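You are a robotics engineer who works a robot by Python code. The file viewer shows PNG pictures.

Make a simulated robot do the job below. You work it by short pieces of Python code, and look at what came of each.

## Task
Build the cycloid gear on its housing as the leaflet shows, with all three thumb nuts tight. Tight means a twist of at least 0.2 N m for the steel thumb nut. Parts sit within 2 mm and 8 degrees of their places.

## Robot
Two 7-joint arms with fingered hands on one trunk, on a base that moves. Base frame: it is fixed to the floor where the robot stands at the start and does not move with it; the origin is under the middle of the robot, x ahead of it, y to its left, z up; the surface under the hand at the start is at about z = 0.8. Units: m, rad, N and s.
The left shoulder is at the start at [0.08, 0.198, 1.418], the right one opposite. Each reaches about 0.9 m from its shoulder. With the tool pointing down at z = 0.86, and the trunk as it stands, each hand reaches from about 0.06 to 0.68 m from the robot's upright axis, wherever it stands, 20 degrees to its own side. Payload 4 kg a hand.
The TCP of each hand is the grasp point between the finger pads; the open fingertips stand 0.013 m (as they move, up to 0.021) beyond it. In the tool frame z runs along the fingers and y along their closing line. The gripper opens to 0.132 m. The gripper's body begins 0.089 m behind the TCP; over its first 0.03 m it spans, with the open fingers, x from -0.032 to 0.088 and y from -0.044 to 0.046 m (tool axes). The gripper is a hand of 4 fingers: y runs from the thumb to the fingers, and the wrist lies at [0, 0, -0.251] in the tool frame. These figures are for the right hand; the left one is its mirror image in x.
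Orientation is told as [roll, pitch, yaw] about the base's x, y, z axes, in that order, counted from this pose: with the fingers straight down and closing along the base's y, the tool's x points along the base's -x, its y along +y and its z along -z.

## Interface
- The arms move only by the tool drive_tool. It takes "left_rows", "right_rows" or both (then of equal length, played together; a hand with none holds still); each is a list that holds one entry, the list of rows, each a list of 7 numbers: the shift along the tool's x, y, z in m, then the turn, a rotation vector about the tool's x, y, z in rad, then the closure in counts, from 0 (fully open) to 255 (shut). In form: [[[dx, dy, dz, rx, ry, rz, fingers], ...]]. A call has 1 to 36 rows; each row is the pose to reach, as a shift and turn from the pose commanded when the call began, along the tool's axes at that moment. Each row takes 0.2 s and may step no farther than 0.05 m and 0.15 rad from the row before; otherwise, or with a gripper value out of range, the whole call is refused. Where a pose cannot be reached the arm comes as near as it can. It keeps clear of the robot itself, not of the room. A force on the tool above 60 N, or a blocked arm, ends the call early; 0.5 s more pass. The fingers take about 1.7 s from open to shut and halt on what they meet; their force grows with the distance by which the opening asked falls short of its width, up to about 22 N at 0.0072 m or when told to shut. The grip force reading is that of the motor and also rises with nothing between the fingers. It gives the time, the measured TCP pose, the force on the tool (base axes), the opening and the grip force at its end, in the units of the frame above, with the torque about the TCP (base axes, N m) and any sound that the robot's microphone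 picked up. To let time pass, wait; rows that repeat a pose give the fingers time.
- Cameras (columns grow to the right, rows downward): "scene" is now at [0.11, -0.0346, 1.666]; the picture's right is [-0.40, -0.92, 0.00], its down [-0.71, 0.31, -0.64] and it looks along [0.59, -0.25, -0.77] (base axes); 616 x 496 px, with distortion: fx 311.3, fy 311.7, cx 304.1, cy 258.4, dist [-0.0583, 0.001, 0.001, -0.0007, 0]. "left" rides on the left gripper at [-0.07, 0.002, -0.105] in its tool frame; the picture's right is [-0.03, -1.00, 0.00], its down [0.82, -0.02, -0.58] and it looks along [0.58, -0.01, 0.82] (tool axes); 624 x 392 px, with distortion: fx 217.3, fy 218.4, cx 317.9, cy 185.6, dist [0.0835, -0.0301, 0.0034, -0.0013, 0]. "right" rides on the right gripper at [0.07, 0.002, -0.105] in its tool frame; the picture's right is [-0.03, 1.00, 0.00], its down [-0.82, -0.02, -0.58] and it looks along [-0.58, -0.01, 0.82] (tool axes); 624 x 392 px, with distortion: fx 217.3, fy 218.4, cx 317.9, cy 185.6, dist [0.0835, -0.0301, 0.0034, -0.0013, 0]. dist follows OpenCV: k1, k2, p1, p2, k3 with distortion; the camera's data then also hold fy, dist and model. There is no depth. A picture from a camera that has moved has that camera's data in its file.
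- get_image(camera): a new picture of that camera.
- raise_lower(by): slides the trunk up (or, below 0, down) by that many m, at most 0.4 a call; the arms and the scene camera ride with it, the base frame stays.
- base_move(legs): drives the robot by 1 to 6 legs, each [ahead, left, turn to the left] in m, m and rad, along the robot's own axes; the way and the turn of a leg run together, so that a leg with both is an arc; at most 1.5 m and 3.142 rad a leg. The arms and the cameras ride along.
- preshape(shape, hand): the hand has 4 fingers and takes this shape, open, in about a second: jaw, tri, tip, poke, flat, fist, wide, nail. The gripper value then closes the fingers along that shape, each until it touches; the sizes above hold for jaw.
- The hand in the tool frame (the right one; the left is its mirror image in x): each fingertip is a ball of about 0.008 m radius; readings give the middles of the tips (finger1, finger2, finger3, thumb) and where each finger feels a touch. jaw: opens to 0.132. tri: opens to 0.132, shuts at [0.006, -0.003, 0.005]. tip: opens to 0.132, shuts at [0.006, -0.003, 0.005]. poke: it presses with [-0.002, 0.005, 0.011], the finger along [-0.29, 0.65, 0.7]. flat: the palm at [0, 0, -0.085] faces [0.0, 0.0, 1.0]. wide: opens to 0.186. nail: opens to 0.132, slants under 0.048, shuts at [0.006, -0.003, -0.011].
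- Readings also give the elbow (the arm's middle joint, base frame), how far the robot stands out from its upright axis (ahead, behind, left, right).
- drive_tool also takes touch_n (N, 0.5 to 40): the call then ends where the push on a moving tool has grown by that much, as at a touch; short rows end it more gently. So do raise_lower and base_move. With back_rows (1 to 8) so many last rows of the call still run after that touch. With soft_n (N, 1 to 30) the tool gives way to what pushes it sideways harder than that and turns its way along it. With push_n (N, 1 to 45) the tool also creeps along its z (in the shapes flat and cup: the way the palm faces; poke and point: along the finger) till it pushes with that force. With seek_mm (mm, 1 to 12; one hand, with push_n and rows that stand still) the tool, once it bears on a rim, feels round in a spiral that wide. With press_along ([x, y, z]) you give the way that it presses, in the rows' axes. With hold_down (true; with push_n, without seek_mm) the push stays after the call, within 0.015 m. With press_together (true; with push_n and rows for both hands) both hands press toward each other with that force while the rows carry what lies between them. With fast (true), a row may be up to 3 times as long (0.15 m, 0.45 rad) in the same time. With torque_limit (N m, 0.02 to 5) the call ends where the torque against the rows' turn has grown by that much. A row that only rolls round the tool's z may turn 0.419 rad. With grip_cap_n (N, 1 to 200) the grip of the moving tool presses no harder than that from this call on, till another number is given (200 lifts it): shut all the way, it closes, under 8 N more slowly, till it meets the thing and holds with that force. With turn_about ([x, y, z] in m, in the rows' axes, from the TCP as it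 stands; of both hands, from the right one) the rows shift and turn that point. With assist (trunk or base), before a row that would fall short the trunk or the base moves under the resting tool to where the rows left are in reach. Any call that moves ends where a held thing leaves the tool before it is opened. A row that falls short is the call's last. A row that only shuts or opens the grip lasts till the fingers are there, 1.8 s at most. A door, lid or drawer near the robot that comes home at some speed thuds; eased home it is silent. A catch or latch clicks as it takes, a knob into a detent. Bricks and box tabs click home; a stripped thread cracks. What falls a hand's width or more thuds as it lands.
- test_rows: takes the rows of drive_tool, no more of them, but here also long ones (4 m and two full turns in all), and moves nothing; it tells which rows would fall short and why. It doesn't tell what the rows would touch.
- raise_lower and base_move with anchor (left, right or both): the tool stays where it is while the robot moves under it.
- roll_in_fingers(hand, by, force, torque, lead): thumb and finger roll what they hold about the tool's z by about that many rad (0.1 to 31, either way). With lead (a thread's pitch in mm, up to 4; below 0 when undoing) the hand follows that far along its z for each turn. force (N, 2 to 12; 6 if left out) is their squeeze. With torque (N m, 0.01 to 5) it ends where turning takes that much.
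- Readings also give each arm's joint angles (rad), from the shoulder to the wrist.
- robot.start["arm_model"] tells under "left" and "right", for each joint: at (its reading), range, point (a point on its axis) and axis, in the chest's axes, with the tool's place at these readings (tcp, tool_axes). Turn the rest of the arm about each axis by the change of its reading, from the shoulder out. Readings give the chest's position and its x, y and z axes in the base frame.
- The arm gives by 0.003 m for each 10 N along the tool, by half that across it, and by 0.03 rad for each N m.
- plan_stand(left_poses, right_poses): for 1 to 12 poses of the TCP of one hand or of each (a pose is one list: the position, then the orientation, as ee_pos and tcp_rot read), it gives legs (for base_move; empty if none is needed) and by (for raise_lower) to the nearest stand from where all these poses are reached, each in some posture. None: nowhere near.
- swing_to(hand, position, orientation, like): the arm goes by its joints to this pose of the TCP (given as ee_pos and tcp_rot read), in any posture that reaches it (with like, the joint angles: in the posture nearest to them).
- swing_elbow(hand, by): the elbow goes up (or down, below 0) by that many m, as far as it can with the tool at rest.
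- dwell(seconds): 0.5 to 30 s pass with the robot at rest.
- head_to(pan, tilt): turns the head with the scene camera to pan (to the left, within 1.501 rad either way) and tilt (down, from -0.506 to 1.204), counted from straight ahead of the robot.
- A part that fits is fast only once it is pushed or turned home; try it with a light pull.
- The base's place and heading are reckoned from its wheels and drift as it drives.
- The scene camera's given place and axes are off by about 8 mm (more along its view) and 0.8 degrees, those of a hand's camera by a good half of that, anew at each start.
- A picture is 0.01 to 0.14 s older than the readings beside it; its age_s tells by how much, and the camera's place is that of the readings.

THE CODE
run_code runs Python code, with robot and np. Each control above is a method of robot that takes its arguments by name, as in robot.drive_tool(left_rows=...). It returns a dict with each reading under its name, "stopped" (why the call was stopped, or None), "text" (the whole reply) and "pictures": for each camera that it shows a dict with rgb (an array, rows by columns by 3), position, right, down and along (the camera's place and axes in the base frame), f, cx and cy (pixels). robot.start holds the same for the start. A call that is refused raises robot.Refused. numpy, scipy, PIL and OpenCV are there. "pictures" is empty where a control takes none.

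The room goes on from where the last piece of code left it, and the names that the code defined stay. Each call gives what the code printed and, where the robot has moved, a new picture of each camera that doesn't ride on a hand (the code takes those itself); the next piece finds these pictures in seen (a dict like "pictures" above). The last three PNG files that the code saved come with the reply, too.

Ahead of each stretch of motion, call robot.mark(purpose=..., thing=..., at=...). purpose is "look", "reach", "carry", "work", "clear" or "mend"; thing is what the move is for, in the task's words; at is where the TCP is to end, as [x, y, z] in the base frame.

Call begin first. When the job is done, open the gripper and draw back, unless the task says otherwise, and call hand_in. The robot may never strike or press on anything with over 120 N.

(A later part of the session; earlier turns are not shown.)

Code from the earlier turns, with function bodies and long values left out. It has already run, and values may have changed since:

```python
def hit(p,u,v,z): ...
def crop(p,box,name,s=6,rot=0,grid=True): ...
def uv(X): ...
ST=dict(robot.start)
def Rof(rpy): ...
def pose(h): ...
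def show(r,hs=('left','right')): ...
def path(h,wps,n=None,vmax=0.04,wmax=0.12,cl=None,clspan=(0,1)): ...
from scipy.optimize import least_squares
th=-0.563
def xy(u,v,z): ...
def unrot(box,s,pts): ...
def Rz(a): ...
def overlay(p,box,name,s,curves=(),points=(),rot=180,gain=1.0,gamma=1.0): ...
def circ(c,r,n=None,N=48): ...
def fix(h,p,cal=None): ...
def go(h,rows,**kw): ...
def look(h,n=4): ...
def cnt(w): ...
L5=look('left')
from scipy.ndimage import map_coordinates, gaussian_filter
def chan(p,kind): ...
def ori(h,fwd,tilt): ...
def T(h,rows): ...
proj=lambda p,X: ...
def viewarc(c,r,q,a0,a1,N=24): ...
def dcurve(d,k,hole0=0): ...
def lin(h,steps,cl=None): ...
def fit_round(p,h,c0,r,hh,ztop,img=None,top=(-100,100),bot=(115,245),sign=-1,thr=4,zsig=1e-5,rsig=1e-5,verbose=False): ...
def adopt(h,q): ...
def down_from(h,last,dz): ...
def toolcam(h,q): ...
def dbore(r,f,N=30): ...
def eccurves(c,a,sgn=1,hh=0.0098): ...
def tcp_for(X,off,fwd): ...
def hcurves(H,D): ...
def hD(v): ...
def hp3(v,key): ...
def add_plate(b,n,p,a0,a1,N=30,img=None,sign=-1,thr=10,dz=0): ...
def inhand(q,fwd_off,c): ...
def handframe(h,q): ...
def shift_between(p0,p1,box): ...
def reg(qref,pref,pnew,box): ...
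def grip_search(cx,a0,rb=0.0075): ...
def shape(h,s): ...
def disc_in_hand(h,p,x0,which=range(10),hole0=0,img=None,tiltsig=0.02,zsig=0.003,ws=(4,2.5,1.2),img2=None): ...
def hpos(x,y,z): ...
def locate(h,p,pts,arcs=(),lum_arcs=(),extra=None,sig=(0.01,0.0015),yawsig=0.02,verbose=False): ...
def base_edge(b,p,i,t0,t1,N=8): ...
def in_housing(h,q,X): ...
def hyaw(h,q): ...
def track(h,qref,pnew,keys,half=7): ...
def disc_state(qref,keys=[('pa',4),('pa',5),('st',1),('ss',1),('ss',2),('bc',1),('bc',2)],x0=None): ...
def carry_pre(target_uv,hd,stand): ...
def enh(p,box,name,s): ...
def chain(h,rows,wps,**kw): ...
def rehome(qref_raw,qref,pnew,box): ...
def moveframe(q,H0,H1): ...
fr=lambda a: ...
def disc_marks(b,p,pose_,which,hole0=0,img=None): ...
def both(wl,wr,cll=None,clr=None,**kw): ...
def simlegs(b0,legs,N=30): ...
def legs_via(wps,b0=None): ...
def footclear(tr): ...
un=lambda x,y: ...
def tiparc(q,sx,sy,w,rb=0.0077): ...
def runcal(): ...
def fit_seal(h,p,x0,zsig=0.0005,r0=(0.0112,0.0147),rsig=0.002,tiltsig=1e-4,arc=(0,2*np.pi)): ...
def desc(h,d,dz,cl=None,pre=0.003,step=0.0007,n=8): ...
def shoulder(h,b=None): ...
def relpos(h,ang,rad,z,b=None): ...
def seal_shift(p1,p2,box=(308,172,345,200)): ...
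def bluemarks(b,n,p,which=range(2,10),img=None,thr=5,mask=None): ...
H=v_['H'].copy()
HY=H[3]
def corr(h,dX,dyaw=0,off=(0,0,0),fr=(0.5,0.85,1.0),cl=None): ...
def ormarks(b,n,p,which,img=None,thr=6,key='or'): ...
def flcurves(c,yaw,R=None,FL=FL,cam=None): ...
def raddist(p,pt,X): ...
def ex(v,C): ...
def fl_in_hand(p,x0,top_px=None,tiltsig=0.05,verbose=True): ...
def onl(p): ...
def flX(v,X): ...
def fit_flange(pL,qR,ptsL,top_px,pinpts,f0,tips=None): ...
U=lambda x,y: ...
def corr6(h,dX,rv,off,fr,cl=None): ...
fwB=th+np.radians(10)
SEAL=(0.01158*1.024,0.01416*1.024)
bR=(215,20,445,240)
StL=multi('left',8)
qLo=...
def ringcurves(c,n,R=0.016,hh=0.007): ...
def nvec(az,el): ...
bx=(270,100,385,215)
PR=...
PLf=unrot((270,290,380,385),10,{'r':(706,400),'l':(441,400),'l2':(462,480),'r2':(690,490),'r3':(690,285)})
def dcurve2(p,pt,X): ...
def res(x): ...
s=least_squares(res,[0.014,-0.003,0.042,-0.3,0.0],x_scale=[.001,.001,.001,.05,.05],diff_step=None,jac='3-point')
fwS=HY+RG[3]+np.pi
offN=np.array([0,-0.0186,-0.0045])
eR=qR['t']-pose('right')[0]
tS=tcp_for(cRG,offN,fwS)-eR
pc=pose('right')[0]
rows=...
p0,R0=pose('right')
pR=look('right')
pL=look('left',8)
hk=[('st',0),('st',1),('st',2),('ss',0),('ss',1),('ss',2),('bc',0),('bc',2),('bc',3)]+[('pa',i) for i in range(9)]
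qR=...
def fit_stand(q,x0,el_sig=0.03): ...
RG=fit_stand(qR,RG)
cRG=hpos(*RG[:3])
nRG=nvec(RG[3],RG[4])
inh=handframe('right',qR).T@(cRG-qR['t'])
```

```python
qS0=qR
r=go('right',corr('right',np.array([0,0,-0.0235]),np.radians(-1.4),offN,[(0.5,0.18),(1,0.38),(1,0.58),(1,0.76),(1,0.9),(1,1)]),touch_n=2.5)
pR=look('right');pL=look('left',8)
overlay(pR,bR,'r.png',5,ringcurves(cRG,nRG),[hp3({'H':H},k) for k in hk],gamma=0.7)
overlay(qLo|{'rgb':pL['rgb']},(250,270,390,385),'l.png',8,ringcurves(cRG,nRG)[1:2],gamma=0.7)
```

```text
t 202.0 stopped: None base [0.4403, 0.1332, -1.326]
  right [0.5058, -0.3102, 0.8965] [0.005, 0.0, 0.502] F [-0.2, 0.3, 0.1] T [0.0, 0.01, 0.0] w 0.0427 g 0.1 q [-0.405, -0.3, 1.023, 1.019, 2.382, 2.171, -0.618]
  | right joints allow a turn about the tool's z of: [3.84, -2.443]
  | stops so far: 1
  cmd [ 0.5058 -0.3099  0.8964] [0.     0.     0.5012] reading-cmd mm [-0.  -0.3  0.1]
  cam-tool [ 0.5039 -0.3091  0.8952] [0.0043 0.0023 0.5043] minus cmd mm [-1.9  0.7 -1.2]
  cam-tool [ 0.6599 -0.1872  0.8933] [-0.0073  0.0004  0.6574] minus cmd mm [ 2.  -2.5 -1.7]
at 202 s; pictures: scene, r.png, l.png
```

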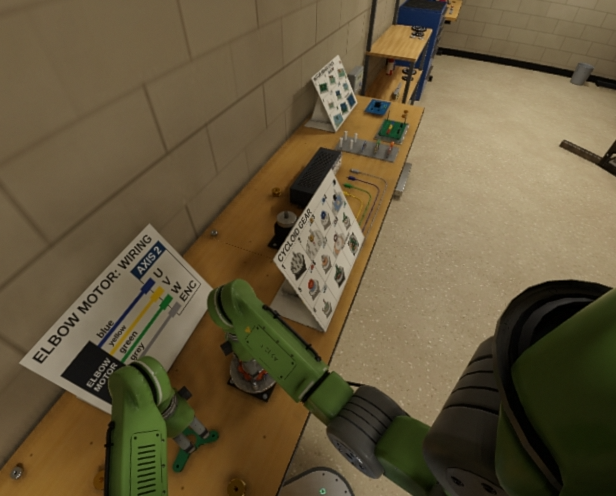

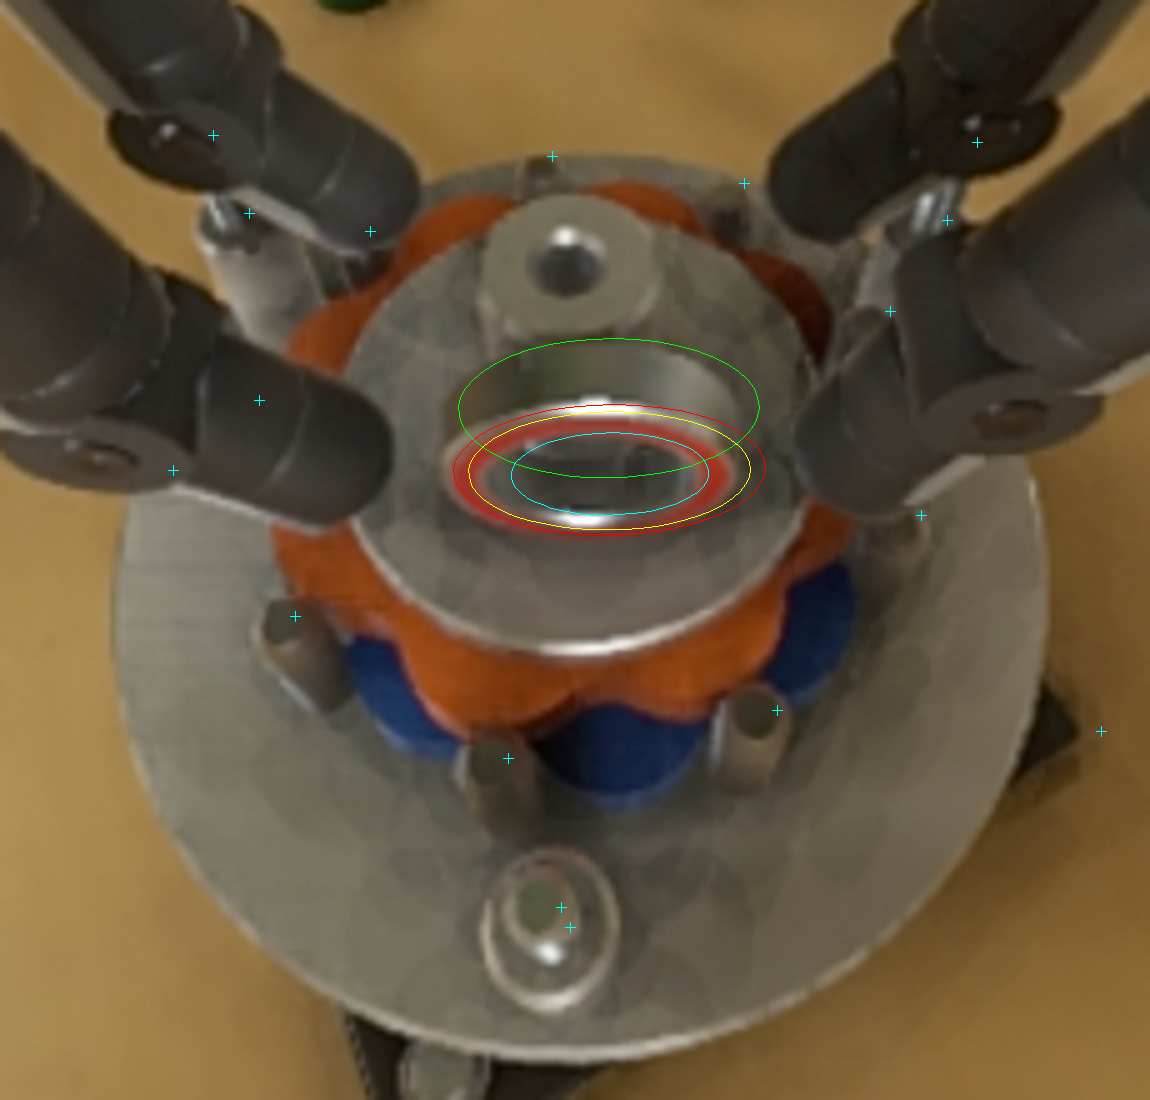

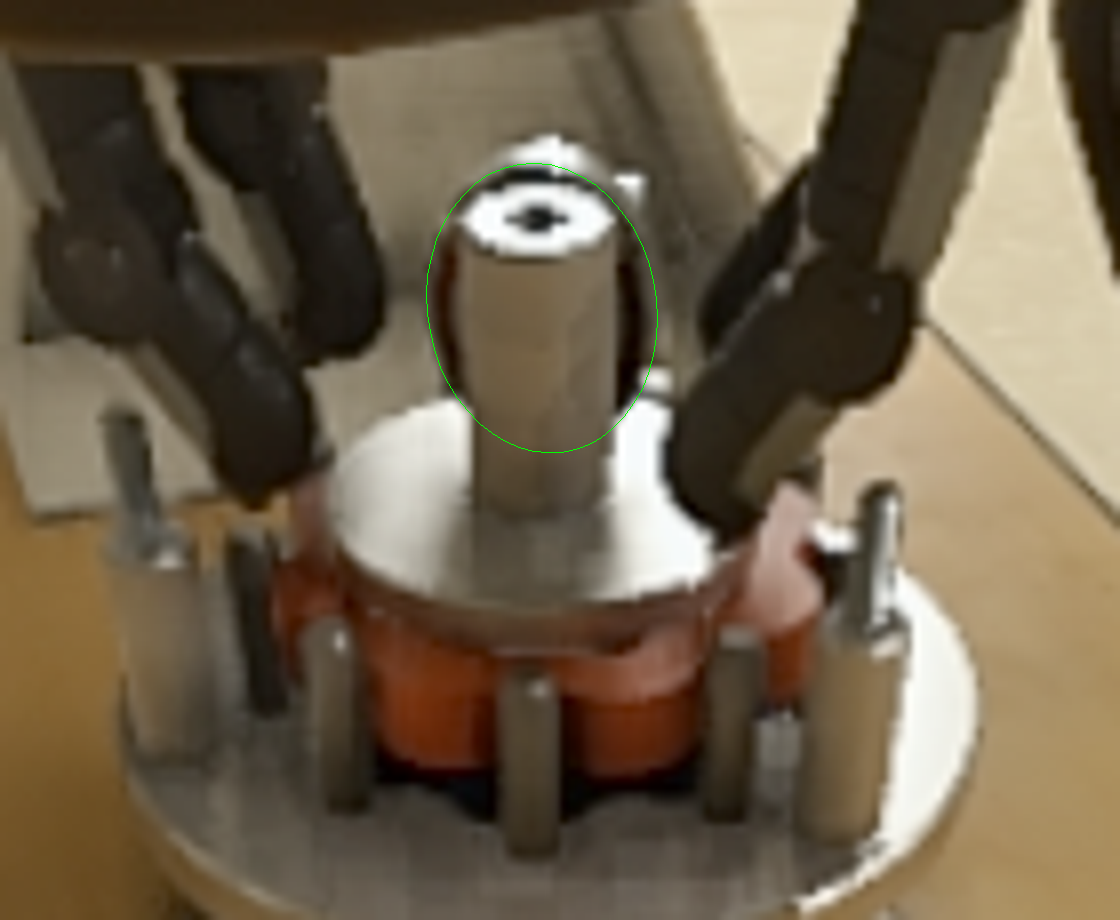

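```python
qR=locate('right',pR,unrot(bR,5,{('pa',4):(541,166),('pa',7):(281,622),('pa',8):(490,762),('pa',0):(757,715),('pa',1):(901,520),('st',2):(539,906),('ss',2):(551,928),('bc',0):(1078,733)}))
inh=handframe('right',qR).T@(cRG-qR['t']);print('ring in hand',inh*1000,'yaw err',np.degrees(RG[3]+np.pi-np.pi/2-hyaw('right',qR)))
RG2=fit_stand(qR,RG);inh2=handframe('right',qR).T@(hpos(*RG2[:3])-qR['t']);print('ring in hand',inh2*1000)
overlay(qR,(270,115,385,195),'r.png',10,ringcurves(cRG,nRG)+[tiparc(qR,1,sy,0.0427) for sy in(-1,1)],gamma=0.7)
print(r['right_fingertips'])
```

```text
located: d mm [ 0.8 -1.9  2.2 -0.4 -0.3 -0.8] sd [0.11 0.12 0.35 1.43 1.45 2.36] pt res [ 0.8  0.4 -0.6  0.1 -0.4  0.3  0.3  0.5  0.5 -0.8 -0.  -0.7  0.3  0.  -1.5 -0.1]
ring in hand [ -0.6263 -18.8469  -5.2823] yaw err -0.3352948117710088
[ 14.25  -4.83 -28.03  -0.44] -84.64457326098753
ring in hand [ -0.6214 -18.7298  -5.282 ]
[[0.018, 0.0289, 0.0042], [-0.0182, 0.0298, 0.005], [-0.0178, -0.0298, 0.0057], [0.0193, -0.0293, 0.0053]]
at 202 s; pictures: r.png
```

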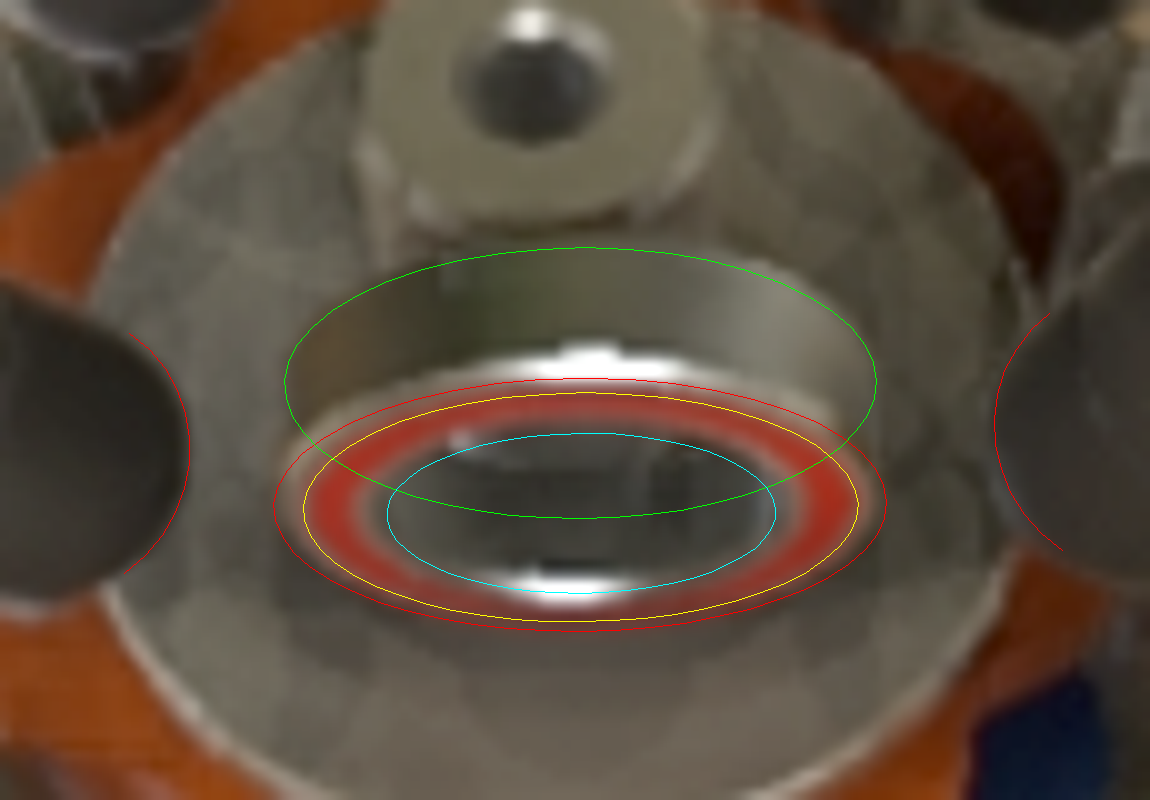

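```python
r=go('right',lin('right',[[0,0,0]],255),grip_cap_n=7)
print(r['right_fingertips'])
pR=look('right');overlay(pR,(260,100,395,215),'r0.png',8,gamma=0.7)
tc=r.get('right_touch')
if tc and tc[0] is not None and tc[3] is not None and abs(tc[0][1])>0.013 and abs(tc[3][1])>0.013:
    r=go('right',lin('right',[[0,0,0],[0,0,0],[0,0,0],[0,0,0.002],[0,0,0.005]],255),grip_cap_n=13)
    print(r['right_fingertips'])
    pR=look('right');overlay(pR,(260,100,395,215),'r.png',8,gamma=0.7)
```

```text
t 203.3 stopped: None base [0.4403, 0.1332, -1.326]
  right [0.5059, -0.3103, 0.8968] [0.005, 0.0, 0.502] F [-0.3, 0.0, -0.9] T [-0.02, 0.01, -0.02] w 0.0203 g 0.1 q [-0.405, -0.3, 1.025, 1.021, 2.382, 2.171, -0.618]
  | right joints allow a turn about the tool's z of: [3.84, -2.443]
  | stops so far: 1
  cmd [ 0.5058 -0.3099  0.8964] [0.     0.     0.5012] reading-cmd mm [ 0.1 -0.4  0.4]
[[0.0195, 0.0251, 0.0045], [-0.0178, 0.0093, 0.0059], [-0.0176, -0.0101, 0.0064], [0.0196, -0.0229, 0.0058]]
  cam-tool [ 0.5041 -0.3092  0.8955] [0.0035 0.002  0.5043] minus cmd mm [-1.7  0.7 -0.9]
at 203 s; pictures: scene, r0.png
```

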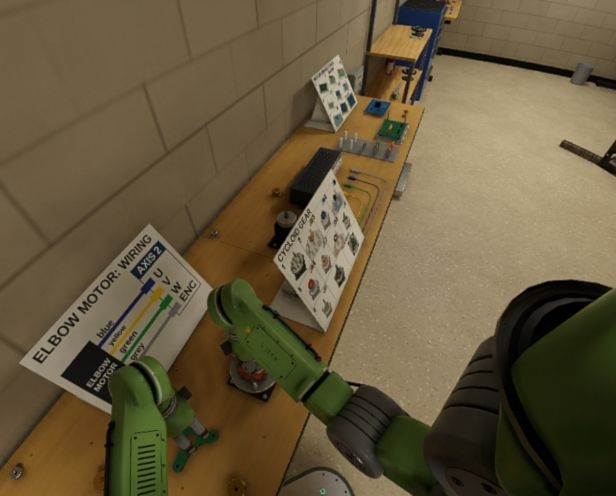

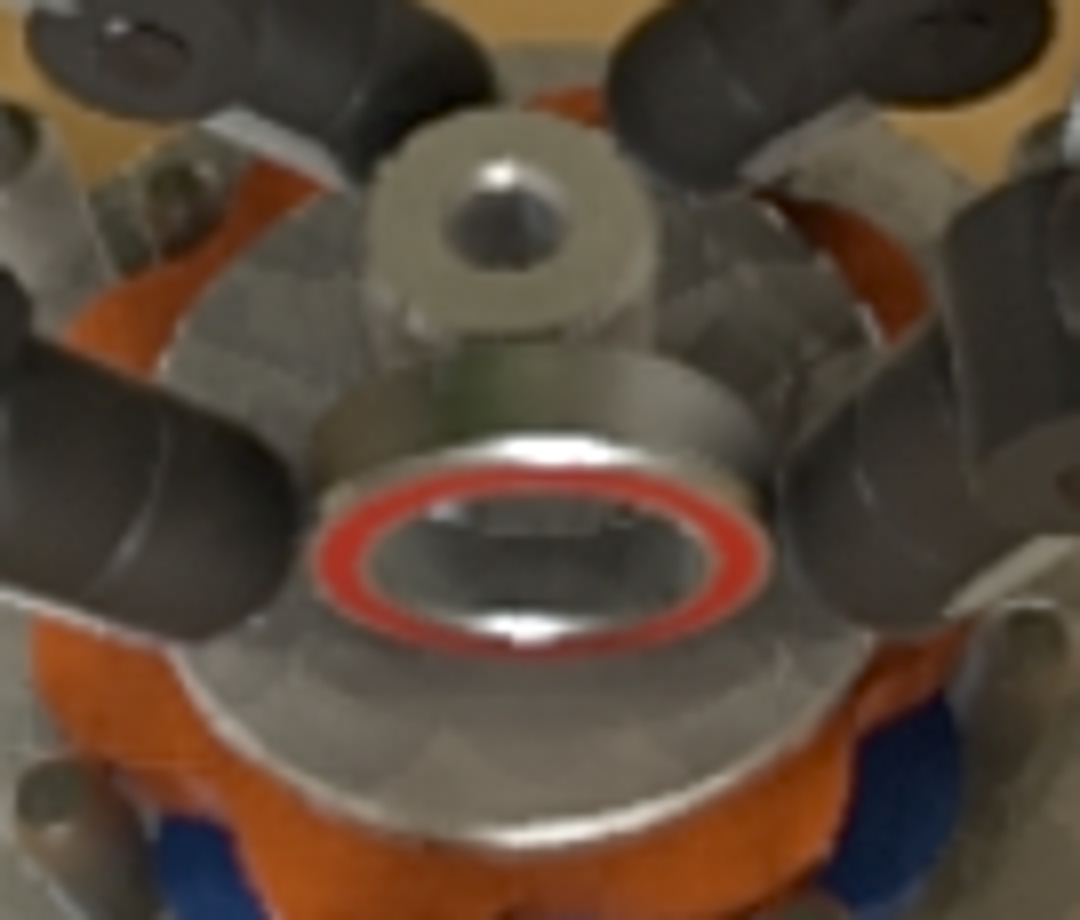

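```python
r=go('right',lin('right',[[0,0,0]]*5+[[0,0,0.0015],[0,0,0.004]],255),grip_cap_n=13)
print(r['right_fingertips'])
pR=look('right');overlay(pR,(260,100,395,215),'r.png',8,gamma=0.7)
pL=look('left',8);overlay(qLo|{'rgb':pL['rgb']},(250,270,390,385),'l.png',8,gamma=0.7)
```

```text
t 205.0 stopped: None base [0.4403, 0.1332, -1.326]
  right [0.5049, -0.3097, 0.8999] [0.003, 0.0, 0.502] F [-0.5, 0.1, 0.0] T [-0.02, 0.0, -0.02] w 0.0158 g 13.2 q [-0.405, -0.307, 1.035, 1.025, 2.375, 2.183, -0.625]
  | right_touch: [[0.0179, 0.017, 0.0053], -, -, [0.0186, -0.0149, 0.0054]]
  | right joints allow a turn about the tool's z of: [3.84, -2.443]
  | stops so far: 1
  cmd [ 0.5058 -0.3099  0.9004] [0.     0.     0.5012] reading-cmd mm [-0.9  0.2 -0.5]
[[0.0173, 0.0208, 0.0053], [-0.0178, 0.0051, 0.0057], [-0.0187, -0.0047, 0.0051], [0.019, -0.0198, 0.0051]]
  cam-tool [ 0.5044 -0.3094  0.8979] [0.0007 0.0017 0.5035] minus cmd mm [-1.4  0.5 -2.5]
  cam-tool [ 0.6599 -0.1872  0.8933] [-0.0072  0.0004  0.6574] minus cmd mm [ 2.  -2.5 -1.7]
at 205 s; pictures: scene, r.png, l.png
```

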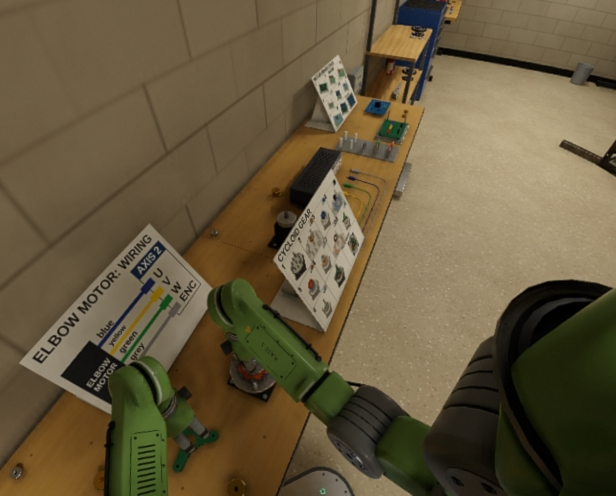

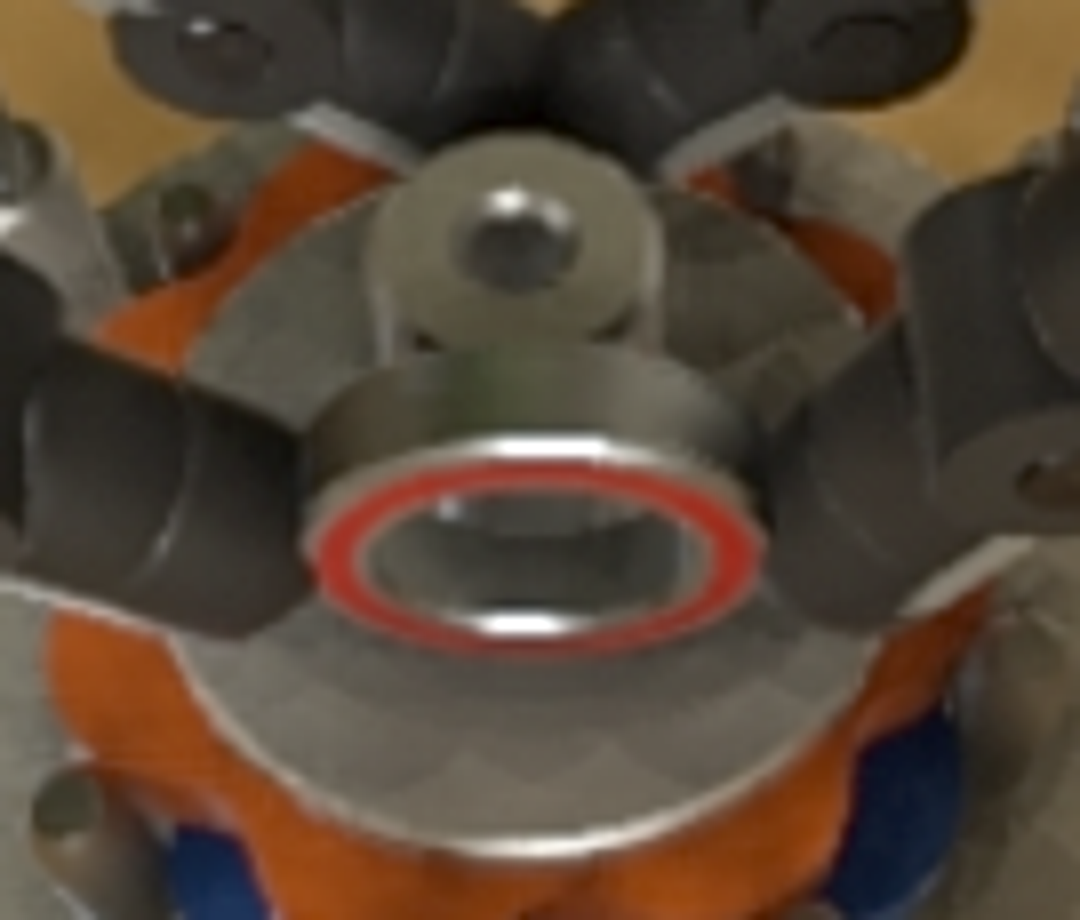

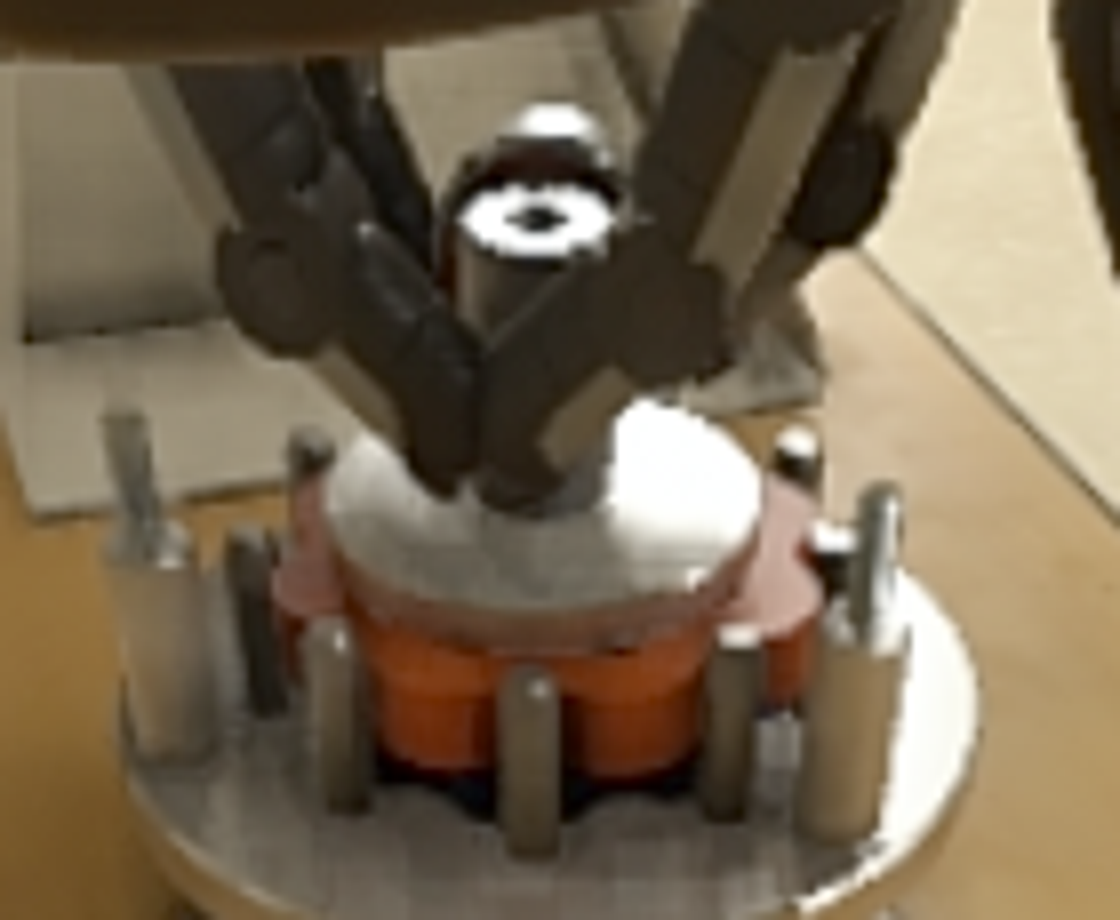

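```python
def tcp_for_R(h,X,off,rpy):
    return np.array(X)-Rof(rpy)@Rof(ori(h,np.pi/2,0)).T@np.array(off)
offN=np.array([0,-0.0186,-0.0053]);lean=np.radians(23)
zc=0.8015+0.016*np.cos(lean)+0.0035*np.sin(lean)
pc=pose('right')[0];fw0=ST['right_tcp_rot'][2]
opts={}
for name,(u_,v_,hd) in dict(f62=(0.505,0.15,62),f30=(0.51,0.145,30),b80=(0.73,0.03,80),b60=(0.735,0.05,60)).items():
    o_=ori('right',th+np.radians(hd),lean);t_=tcp_for_R('right',xy(u_,v_,zc+0.004),offN,o_)
    up=pc+[0,0,0.035];mid=0.35*up+0.65*t_;mid[2]=0.935;ab=t_+[0,0,0.045]
    rows=path('right',[(up,ori('right',fw0,0)),(mid,ori('right',0.5*(fw0+o_[2]),lean*0.35)),(ab,ori('right',o_[2],lean*0.85)),(t_,o_)],vmax=0.022,wmax=0.09)
    opts[name]=(rows,t_,o_);print(name,len(rows),uv(t_),T('right',rows))
print(uv(ST['left_ee_pos']),uv(ST['left_elbow']),uv(ST['right_elbow']),shoulder('right'),shoulder('left'))
```

```text
f62 13 [0.5121 0.1633 0.8337] every row is in reach
f30 13 [0.523  0.1525 0.8337] right hand would fall short: row 13 (row 13: joint 3, 5 at its end (1 is at the shoulder); short by 0.009 m and 0.017 rad; another posture of the arm reaches the last pose; with assist the robot looks for a place from which the rows are in reach)
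b80 12 [0.7326 0.0448 0.8337] right hand would fall short: row 11, 12 (row 11: joint 5 at its end (1 is at the shoulder); short by 0.01 m and 0.017 rad; another posture of the arm reaches the last pose; with assist the robot looks for a place from which the rows are in reach)
b60 12 [0.7425 0.063  0.8337] right hand would fall short: row 10, 11, 12 (row 10: joint 5 at its end (1 is at the shoulder); short by 0.004 m and 0.0 rad; another posture of the arm reaches the last pose; with assist the robot looks for a place from which the rows are in reach)
[0.655 0.195 0.895] [0.4855 0.452  1.1193] [0.3057 0.119  1.1319] [0.2201 0.1513] [0.4937 0.4375]
at 205 s; pictures: scene
```

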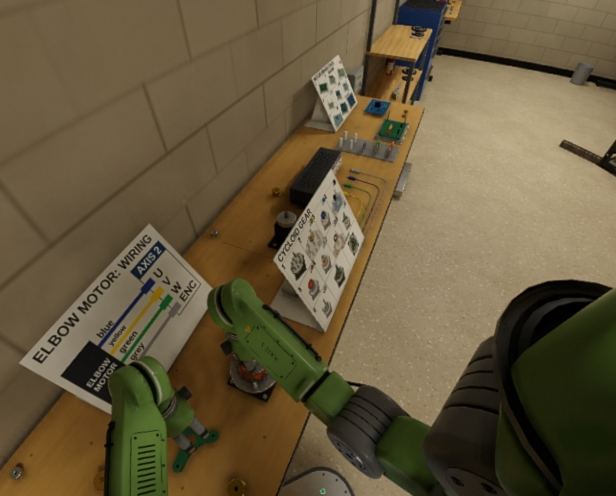

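```python
o_=ori('right',th+np.radians(66),lean);t_=tcp_for_R('right',xy(0.503,0.142,zc+0.004),offN,o_)
up=pc+[0,0,0.035];mid=0.35*up+0.65*t_;mid[2]=0.935;ab=t_+[0,0,0.045]
rows=path('right',[(up,ori('right',fw0,0)),(mid,ori('right',0.5*(fw0+o_[2]),lean*0.35)),(ab,ori('right',o_[2],lean*0.85)),(t_,o_)],vmax=0.018,wmax=0.08)
tx=T('right',rows);print(len(rows),tx);assert tx.startswith('every')
robot.mark(purpose='mend',thing='bearing',at=list(map(float,t_-[0,0,0.004])))
r=go('right',rows)
if r['stopped'] is None:
    r=go('right',lin('right',[[0,0,-0.001*k] for k in range(1,9)],255),touch_n=1.8)
pR=look('right');overlay(pR,(220,60,430,240),'r.png',5,gamma=0.7)
```

```text
16 every row is in reach
t 208.7 stopped: None base [0.4403, 0.1332, -1.326]
  right [0.5143, -0.1388, 0.8344] [-0.002, -0.397, 0.586] F [-0.5, 1.0, -0.9] T [0.0, -0.03, -0.01] w 0.0157 g 12.9 q [-0.454, -0.422, 0.328, 1.766, 2.882, 1.986, -0.517]
  | right_touch: [[0.0189, 0.0167, 0.0047], -, -, [0.0193, -0.0149, 0.0059]]
  | right joints allow a turn about the tool's z of: [3.491, -2.443]
  | stops so far: 1
  cmd [ 0.5137 -0.14    0.8337] [-0.     -0.4014  0.5889] reading-cmd mm [0.6 1.2 0.7]
t 209.9 stopped: None base [0.4403, 0.1332, -1.326]
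  right [0.5143, -0.1411, 0.8307] [-0.002, -0.395, 0.586] F [0.2, 0.4, 0.1] T [0.0, 0.0, -0.01] w 0.0157 g 13.1 q [-0.452, -0.398, 0.284, 1.785, 2.88, 1.986, -0.518]
  | right_touch: [[0.0185, 0.0177, 0.0053], -, -, [0.0191, -0.0157, 0.0049]]
  | right hand out of reach, approached as far as the arm can: row 5 (row 5: joint 5 at its end (1 is at the shoulder); short by 0.003 m and 0.0 rad)
  | right joints allow a turn about the tool's z of: [3.491, -2.443]
  | stops so far: 1
  cmd [ 0.5137 -0.14    0.8257] [-0.     -0.4014  0.5889] reading-cmd mm [ 0.6 -1.1  5. ]
  cam-tool [ 0.5128 -0.1398  0.8302] [-0.0014 -0.3929  0.587 ] minus cmd mm [-1.5  1.3 -0.5]
at 210 s; pictures: scene, r.png
```

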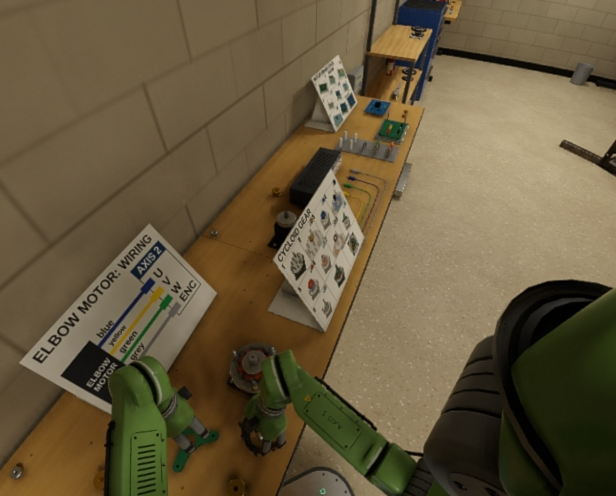

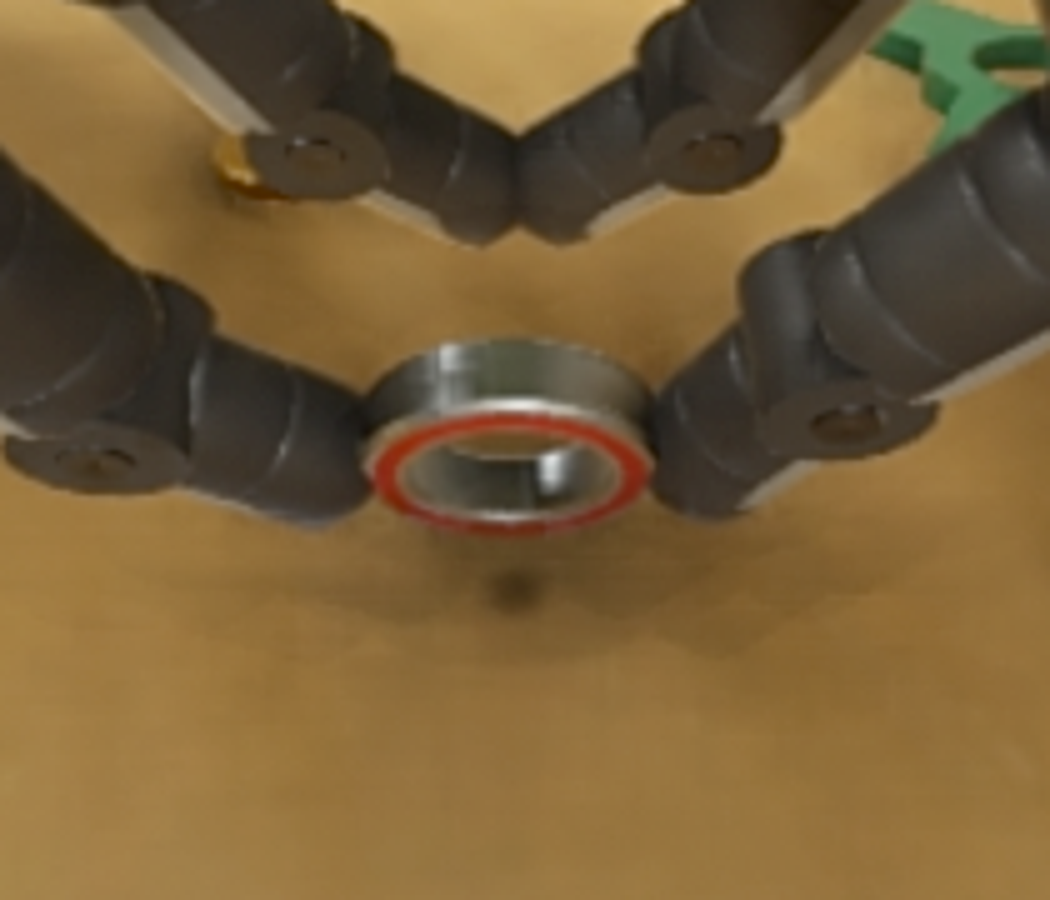

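```python
r=go('right',lin('right',[[0,0,0]],cnt(0.044)))
pR=look('right');overlay(pR,(200,30,450,240),'r.png',4,gamma=0.7)
```

```text
t 211.3 stopped: None base [0.4403, 0.1332, -1.326]
  right [0.5143, -0.1411, 0.8308] [-0.002, -0.395, 0.586] F [0.8, 0.1, 0.6] T [0.0, -0.01, 0.01] w 0.0436 g 0.1 q [-0.452, -0.398, 0.286, 1.785, 2.88, 1.986, -0.518]
  | right joints allow a turn about the tool's z of: [3.491, -2.443]
  | stops so far: 1
  cmd [ 0.5143 -0.1411  0.8307] [-0.002 -0.395  0.586] reading-cmd mm [0.  0.  0.1]
  cam-tool [ 0.5127 -0.1398  0.8302] [-0.0014 -0.3928  0.587 ] minus cmd mm [-1.6  1.3 -0.5]
at 211 s; pictures: scene, r.png
```

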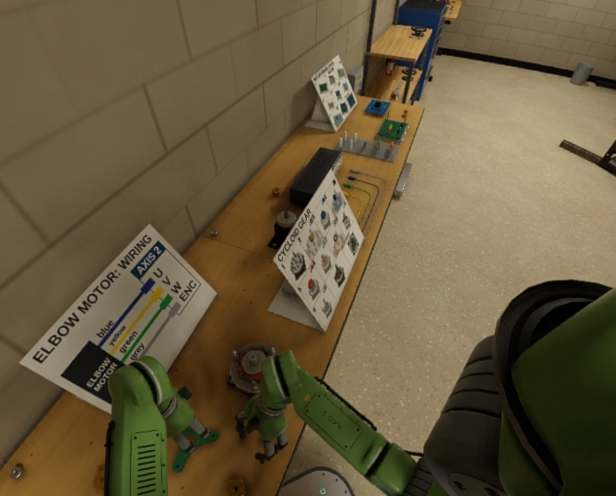

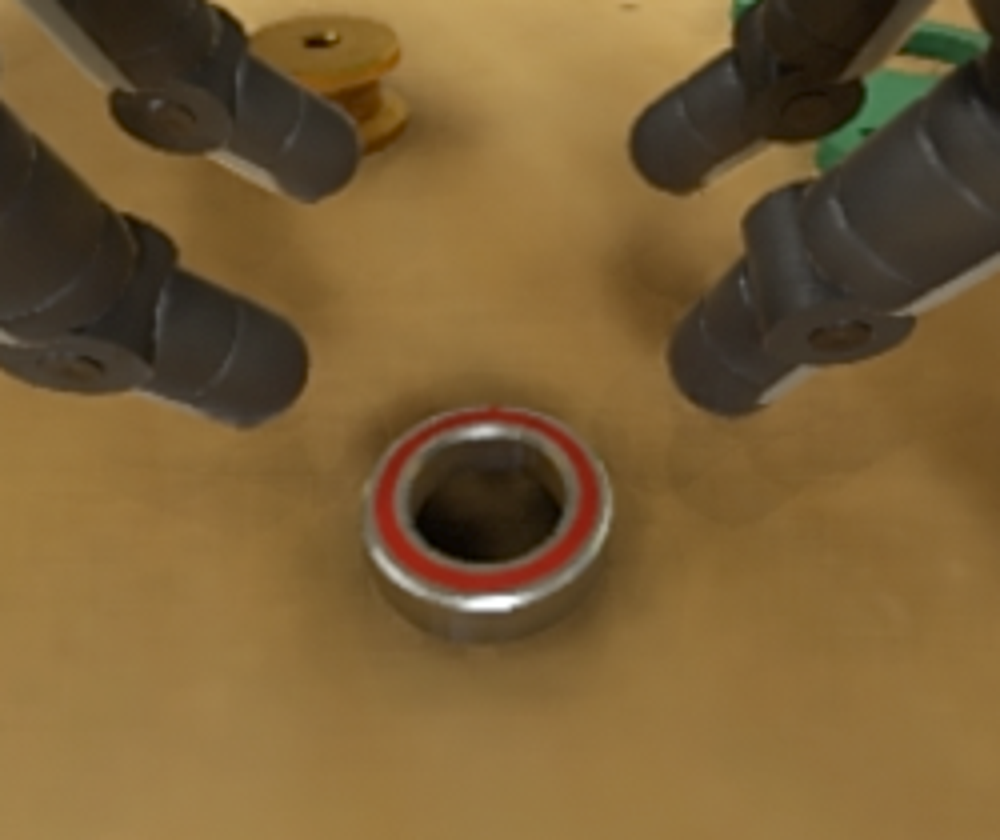

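```python
c0=hit(pR,*unrot((200,30,450,240),4,{0:(487,497)})[0],0.8085);print(uv(c0))
fwB=th+np.radians(25);offN=np.array([0,-0.0186,0.011])
tN=tcp_for([c0[0],c0[1],0.8096],offN,fwB);print(uv(tN))
tU=np.r_[tN[:2],0.882]
rows=path('right',[(0.5*(pose('right')[0]+tU)+[0,0,0.008],ori('right',th+np.radians(52),0.17)),(tU,ori('right',fwB,0))],vmax=0.02,cl=cnt(0.07))
print(len(rows),T('right',chain('right',rows,[(tN,None)])))
robot.mark(purpose='mend',thing='bearing',at=list(map(float,tN)))
r=go('right',rows)
r=shape('right','nail');show(r,['right']);print(r['right_fingertips'])
rows=lin('right',[[0,0,-0.004]],cnt(0.11))
for z,w in((0.012,0.095),(0.022,0.08),(0.033,0.066),(0.044,0.054),(0.053,0.046),(0.059,0.044),(0.062,0.044),(0.062,0.044)): rows+=lin('right',[[0,0,-z]],cnt(w))
r=go('right',rows);print(r['right_fingertips'])
pR=look('right')
xB,q,cv=fit_seal('right',pR,handframe('right',pR).T@(c0-pR['t']),zsig=0.003,r0=SEAL,rsig=0.00003)
overlay(q,(240,80,420,240),'r.png',6,cv,gamma=0.8)
```

```text
[0.4948 0.1292 0.8085]
[0.5117 0.1371 0.7986]
7 every row is in reach
t 213.2 stopped: None base [0.4403, 0.1332, -1.326]
  right [0.5061, -0.1558, 0.8822] [0.002, 0.0, -0.122] F [0.3, -0.4, -0.7] T [0.0, 0.02, 0.0] w 0.0699 g 0.0 q [-0.731, -0.375, 0.45, 1.813, 2.218, 2.423, 0.168]
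  | right joints allow a turn about the tool's z of: [2.793, -3.316]
  | stops so far: 1
  cmd [ 0.5059 -0.1571  0.882 ] [ 0.      0.     -0.1267] reading-cmd mm [0.2 1.3 0.2]
t 214.1 stopped: None base [0.4403, 0.1332, -1.326]
  right [0.5056, -0.1554, 0.882] [0.003, 0.0, -0.122] F [0.4, -0.5, -0.1] T [-0.02, 0.0, 0.04] w 0.129 g 0.1 q [-0.731, -0.375, 0.449, 1.815, 2.218, 2.421, 0.169]
  | stops so far: 1
[[0.0181, 0.074, 0.0063], [-0.0169, 0.0741, 0.0061], [-0.0187, -0.0736, 0.0062], [0.0193, -0.074, 0.0054]]
t 216.3 stopped: None base [0.4403, 0.1332, -1.326]
  right [0.5054, -0.1566, 0.8208] [0.003, 0.0, -0.122] F [0.5, -0.3, 0.3] T [0.0, -0.01, -0.01] w 0.0444 g 0.1 q [-0.73, -0.309, 0.283, 1.737, 2.417, 2.117, 0.365]
  | right joints allow a turn about the tool's z of: [2.618, -3.491]
  | stops so far: 1
  cmd [ 0.5059 -0.1571  0.82  ] [ 0.      0.     -0.1267] reading-cmd mm [-0.5  0.5  0.8]
[[0.0183, 0.0271, -0.0107], [-0.0176, 0.0267, -0.0109], [-0.0175, -0.0279, -0.0117], [0.0189, -0.0311, -0.0087]]
  cam-tool [ 0.5046 -0.1558  0.8178] [ 0.0031  0.0038 -0.1231] minus cmd mm [-1.3  1.3 -2.2]
  seal in hand mm [  0.25 -14.3  -13.23  11.88  14.48] tilt [-0. -0.] med 0.14 103
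at 216 s; pictures: scene, r.png
```

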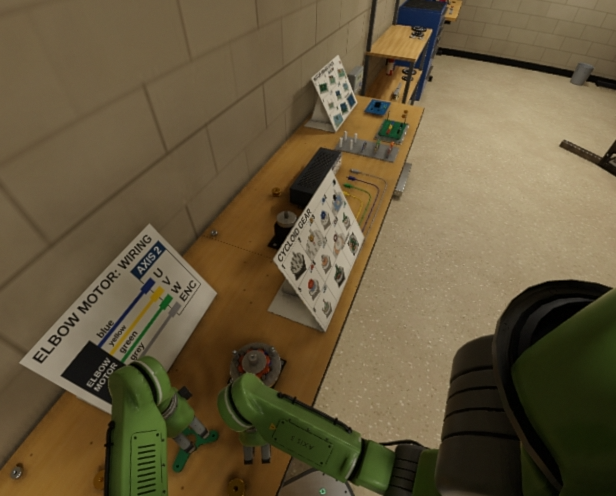

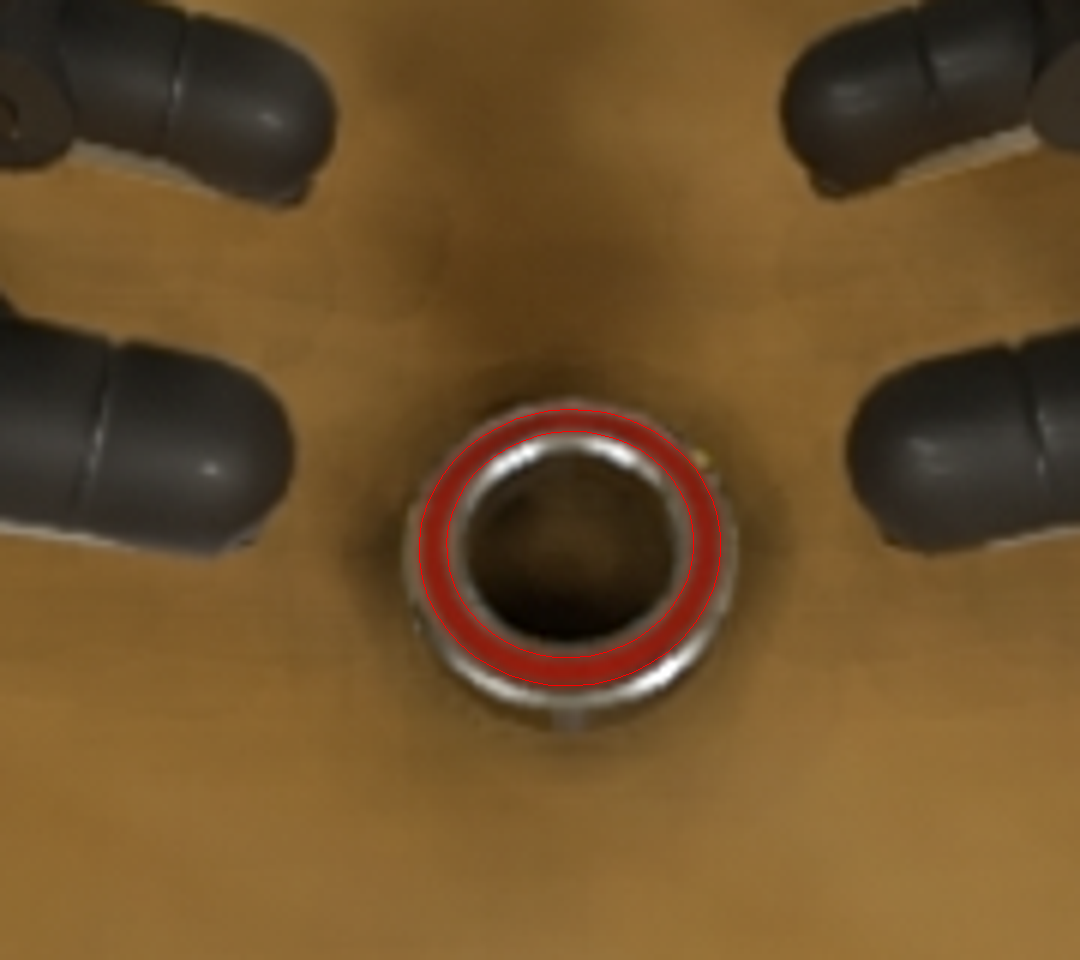

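```python
dR=handframe('right',pR)@np.array([xB[0]+0.0003,xB[1]+0.0186,0]);dR[2]=0
dz=-xB[2]+0.0072+0.0029
rows=lin('right',[dR*0.6-[0,0,0.005],dR-[0,0,0.011],dR-[0,0,0.016],dR-[0,0,dz-0.004]]+[dR-[0,0,dz-0.004+0.0007*(i+1)] for i in range(10)],cnt(0.0408))
r=go('right',rows,touch_n=2.5);print(r['right_fingertips'])
pR=look('right')
xB,q,cv=fit_seal('right',pR,[0,-0.0186,0.009],zsig=0.003,r0=SEAL,rsig=0.00003)
overlay(q,(240,90,420,240),'r.png',6,cv,gamma=0.8)
```

```text
t 219.2 stopped: stopped in row 12 (right hand): the force on the tool changed by as much as was asked; the commanded pose now lies on the row's line, as far along as the tool got base [0.4403, 0.1332, -1.326]
  right [0.511, -0.1566, 0.7973] [0.002, 0.0, -0.122] F [-0.1, -0.6, 0.9] T [0.0, -0.02, 0.0] w 0.0406 g 0.0 q [-0.738, -0.271, 0.236, 1.679, 2.473, 2.016, 0.431]
  | right_touch: [-, -, [-0.0181, -0.0235, -0.0035], [0.0188, -0.0281, -0.003]]
  | right joints allow a turn about the tool's z of: [2.443, -3.491]
  | stops so far: 1
  | stopped in row 12 (right hand): the force on the tool changed by as much as was asked; the commanded pose now lies on the row's line, as far along as the tool got
[[0.0179, 0.029, -0.0117], [-0.0192, 0.0273, -0.011], [-0.0177, -0.0279, -0.0105], [0.0192, -0.0281, -0.0111]]
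  cam-tool [ 0.509  -0.1559  0.7962] [ 0.0007  0.002  -0.1238] minus cmd mm [-2.   0.7 -1.1]
  seal in hand mm [  0.04 -19.62   9.66  11.88  14.48] tilt [ 0. -0.] med 0.14 103
at 219 s; pictures: scene, r.png
```

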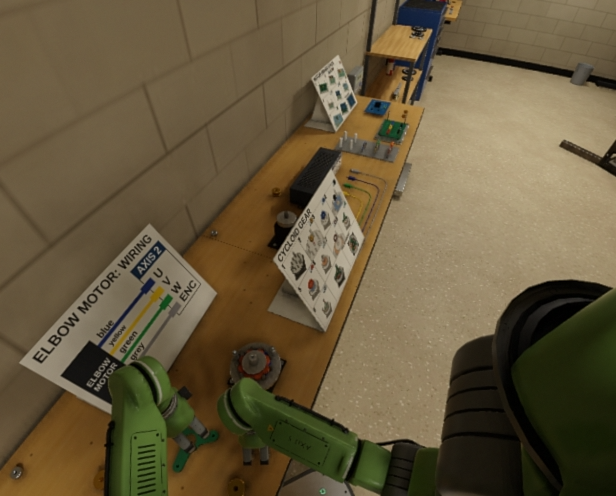

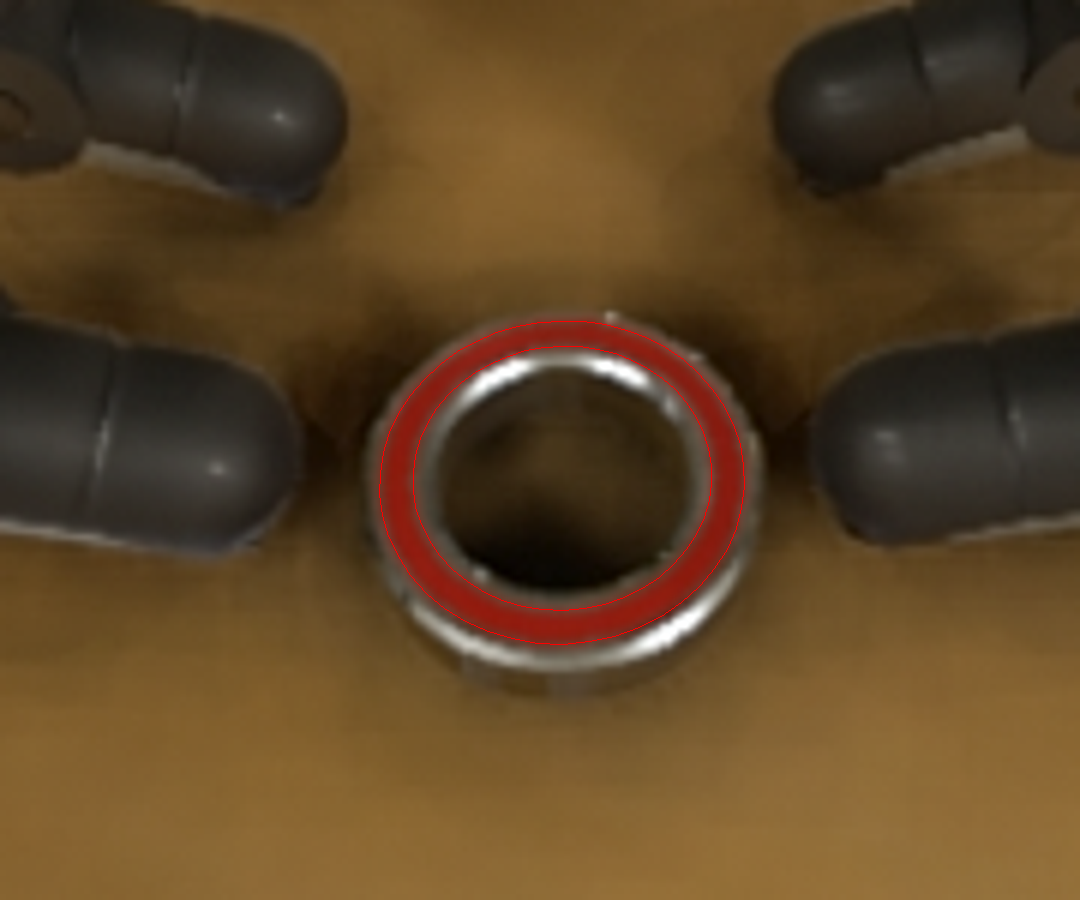

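```python
dR=handframe('right',pR)@np.array([0,-0.0009,0]);dR[2]=0
r=go('right',lin('right',[dR])+lin('right',[dR]*4,255),grip_cap_n=7,push_n=3);print(r['right_fingertips'])
pR=look('right')
xB,q,cv=fit_seal('right',pR,[0,-0.0186,0.009],zsig=0.003,r0=SEAL,rsig=0.00003,tiltsig=0.1)
overlay(q,(240,90,420,240),'r.png',6,cv,gamma=0.8)
```

```text
t 221.1 stopped: None base [0.4403, 0.1332, -1.326]
  right [0.5103, -0.157, 0.7975] [0.002, 0.0, -0.122] F [0.1, 0.0, 3.1] T [-0.01, -0.02, 0.0] w 0.0177 g 0.4 q [-0.737, -0.272, 0.234, 1.681, 2.475, 2.012, 0.431]
  | right_touch: [-, [-0.0176, 0.0063, -0.004], [-0.0178, -0.0065, -0.0044], [0.0145, -0.0211, -0.0031]]
  | right joints allow a turn about the tool's z of: [2.443, -3.491]
  | stops so far: 1
[[0.0181, 0.023, -0.0102], [-0.0175, 0.0067, -0.0099], [-0.0181, -0.0079, -0.0108], [0.0194, -0.0257, -0.0111]]
  cam-tool [ 0.5073 -0.157   0.796 ] [ 0.0022  0.0026 -0.1226] minus cmd mm [-3.   0.  -1.5]
  seal in hand mm [  0.79 -19.07  10.24  11.88  14.48] tilt [ 0.2 -0.2] med 0.14 103
at 221 s; pictures: scene, r.png
```

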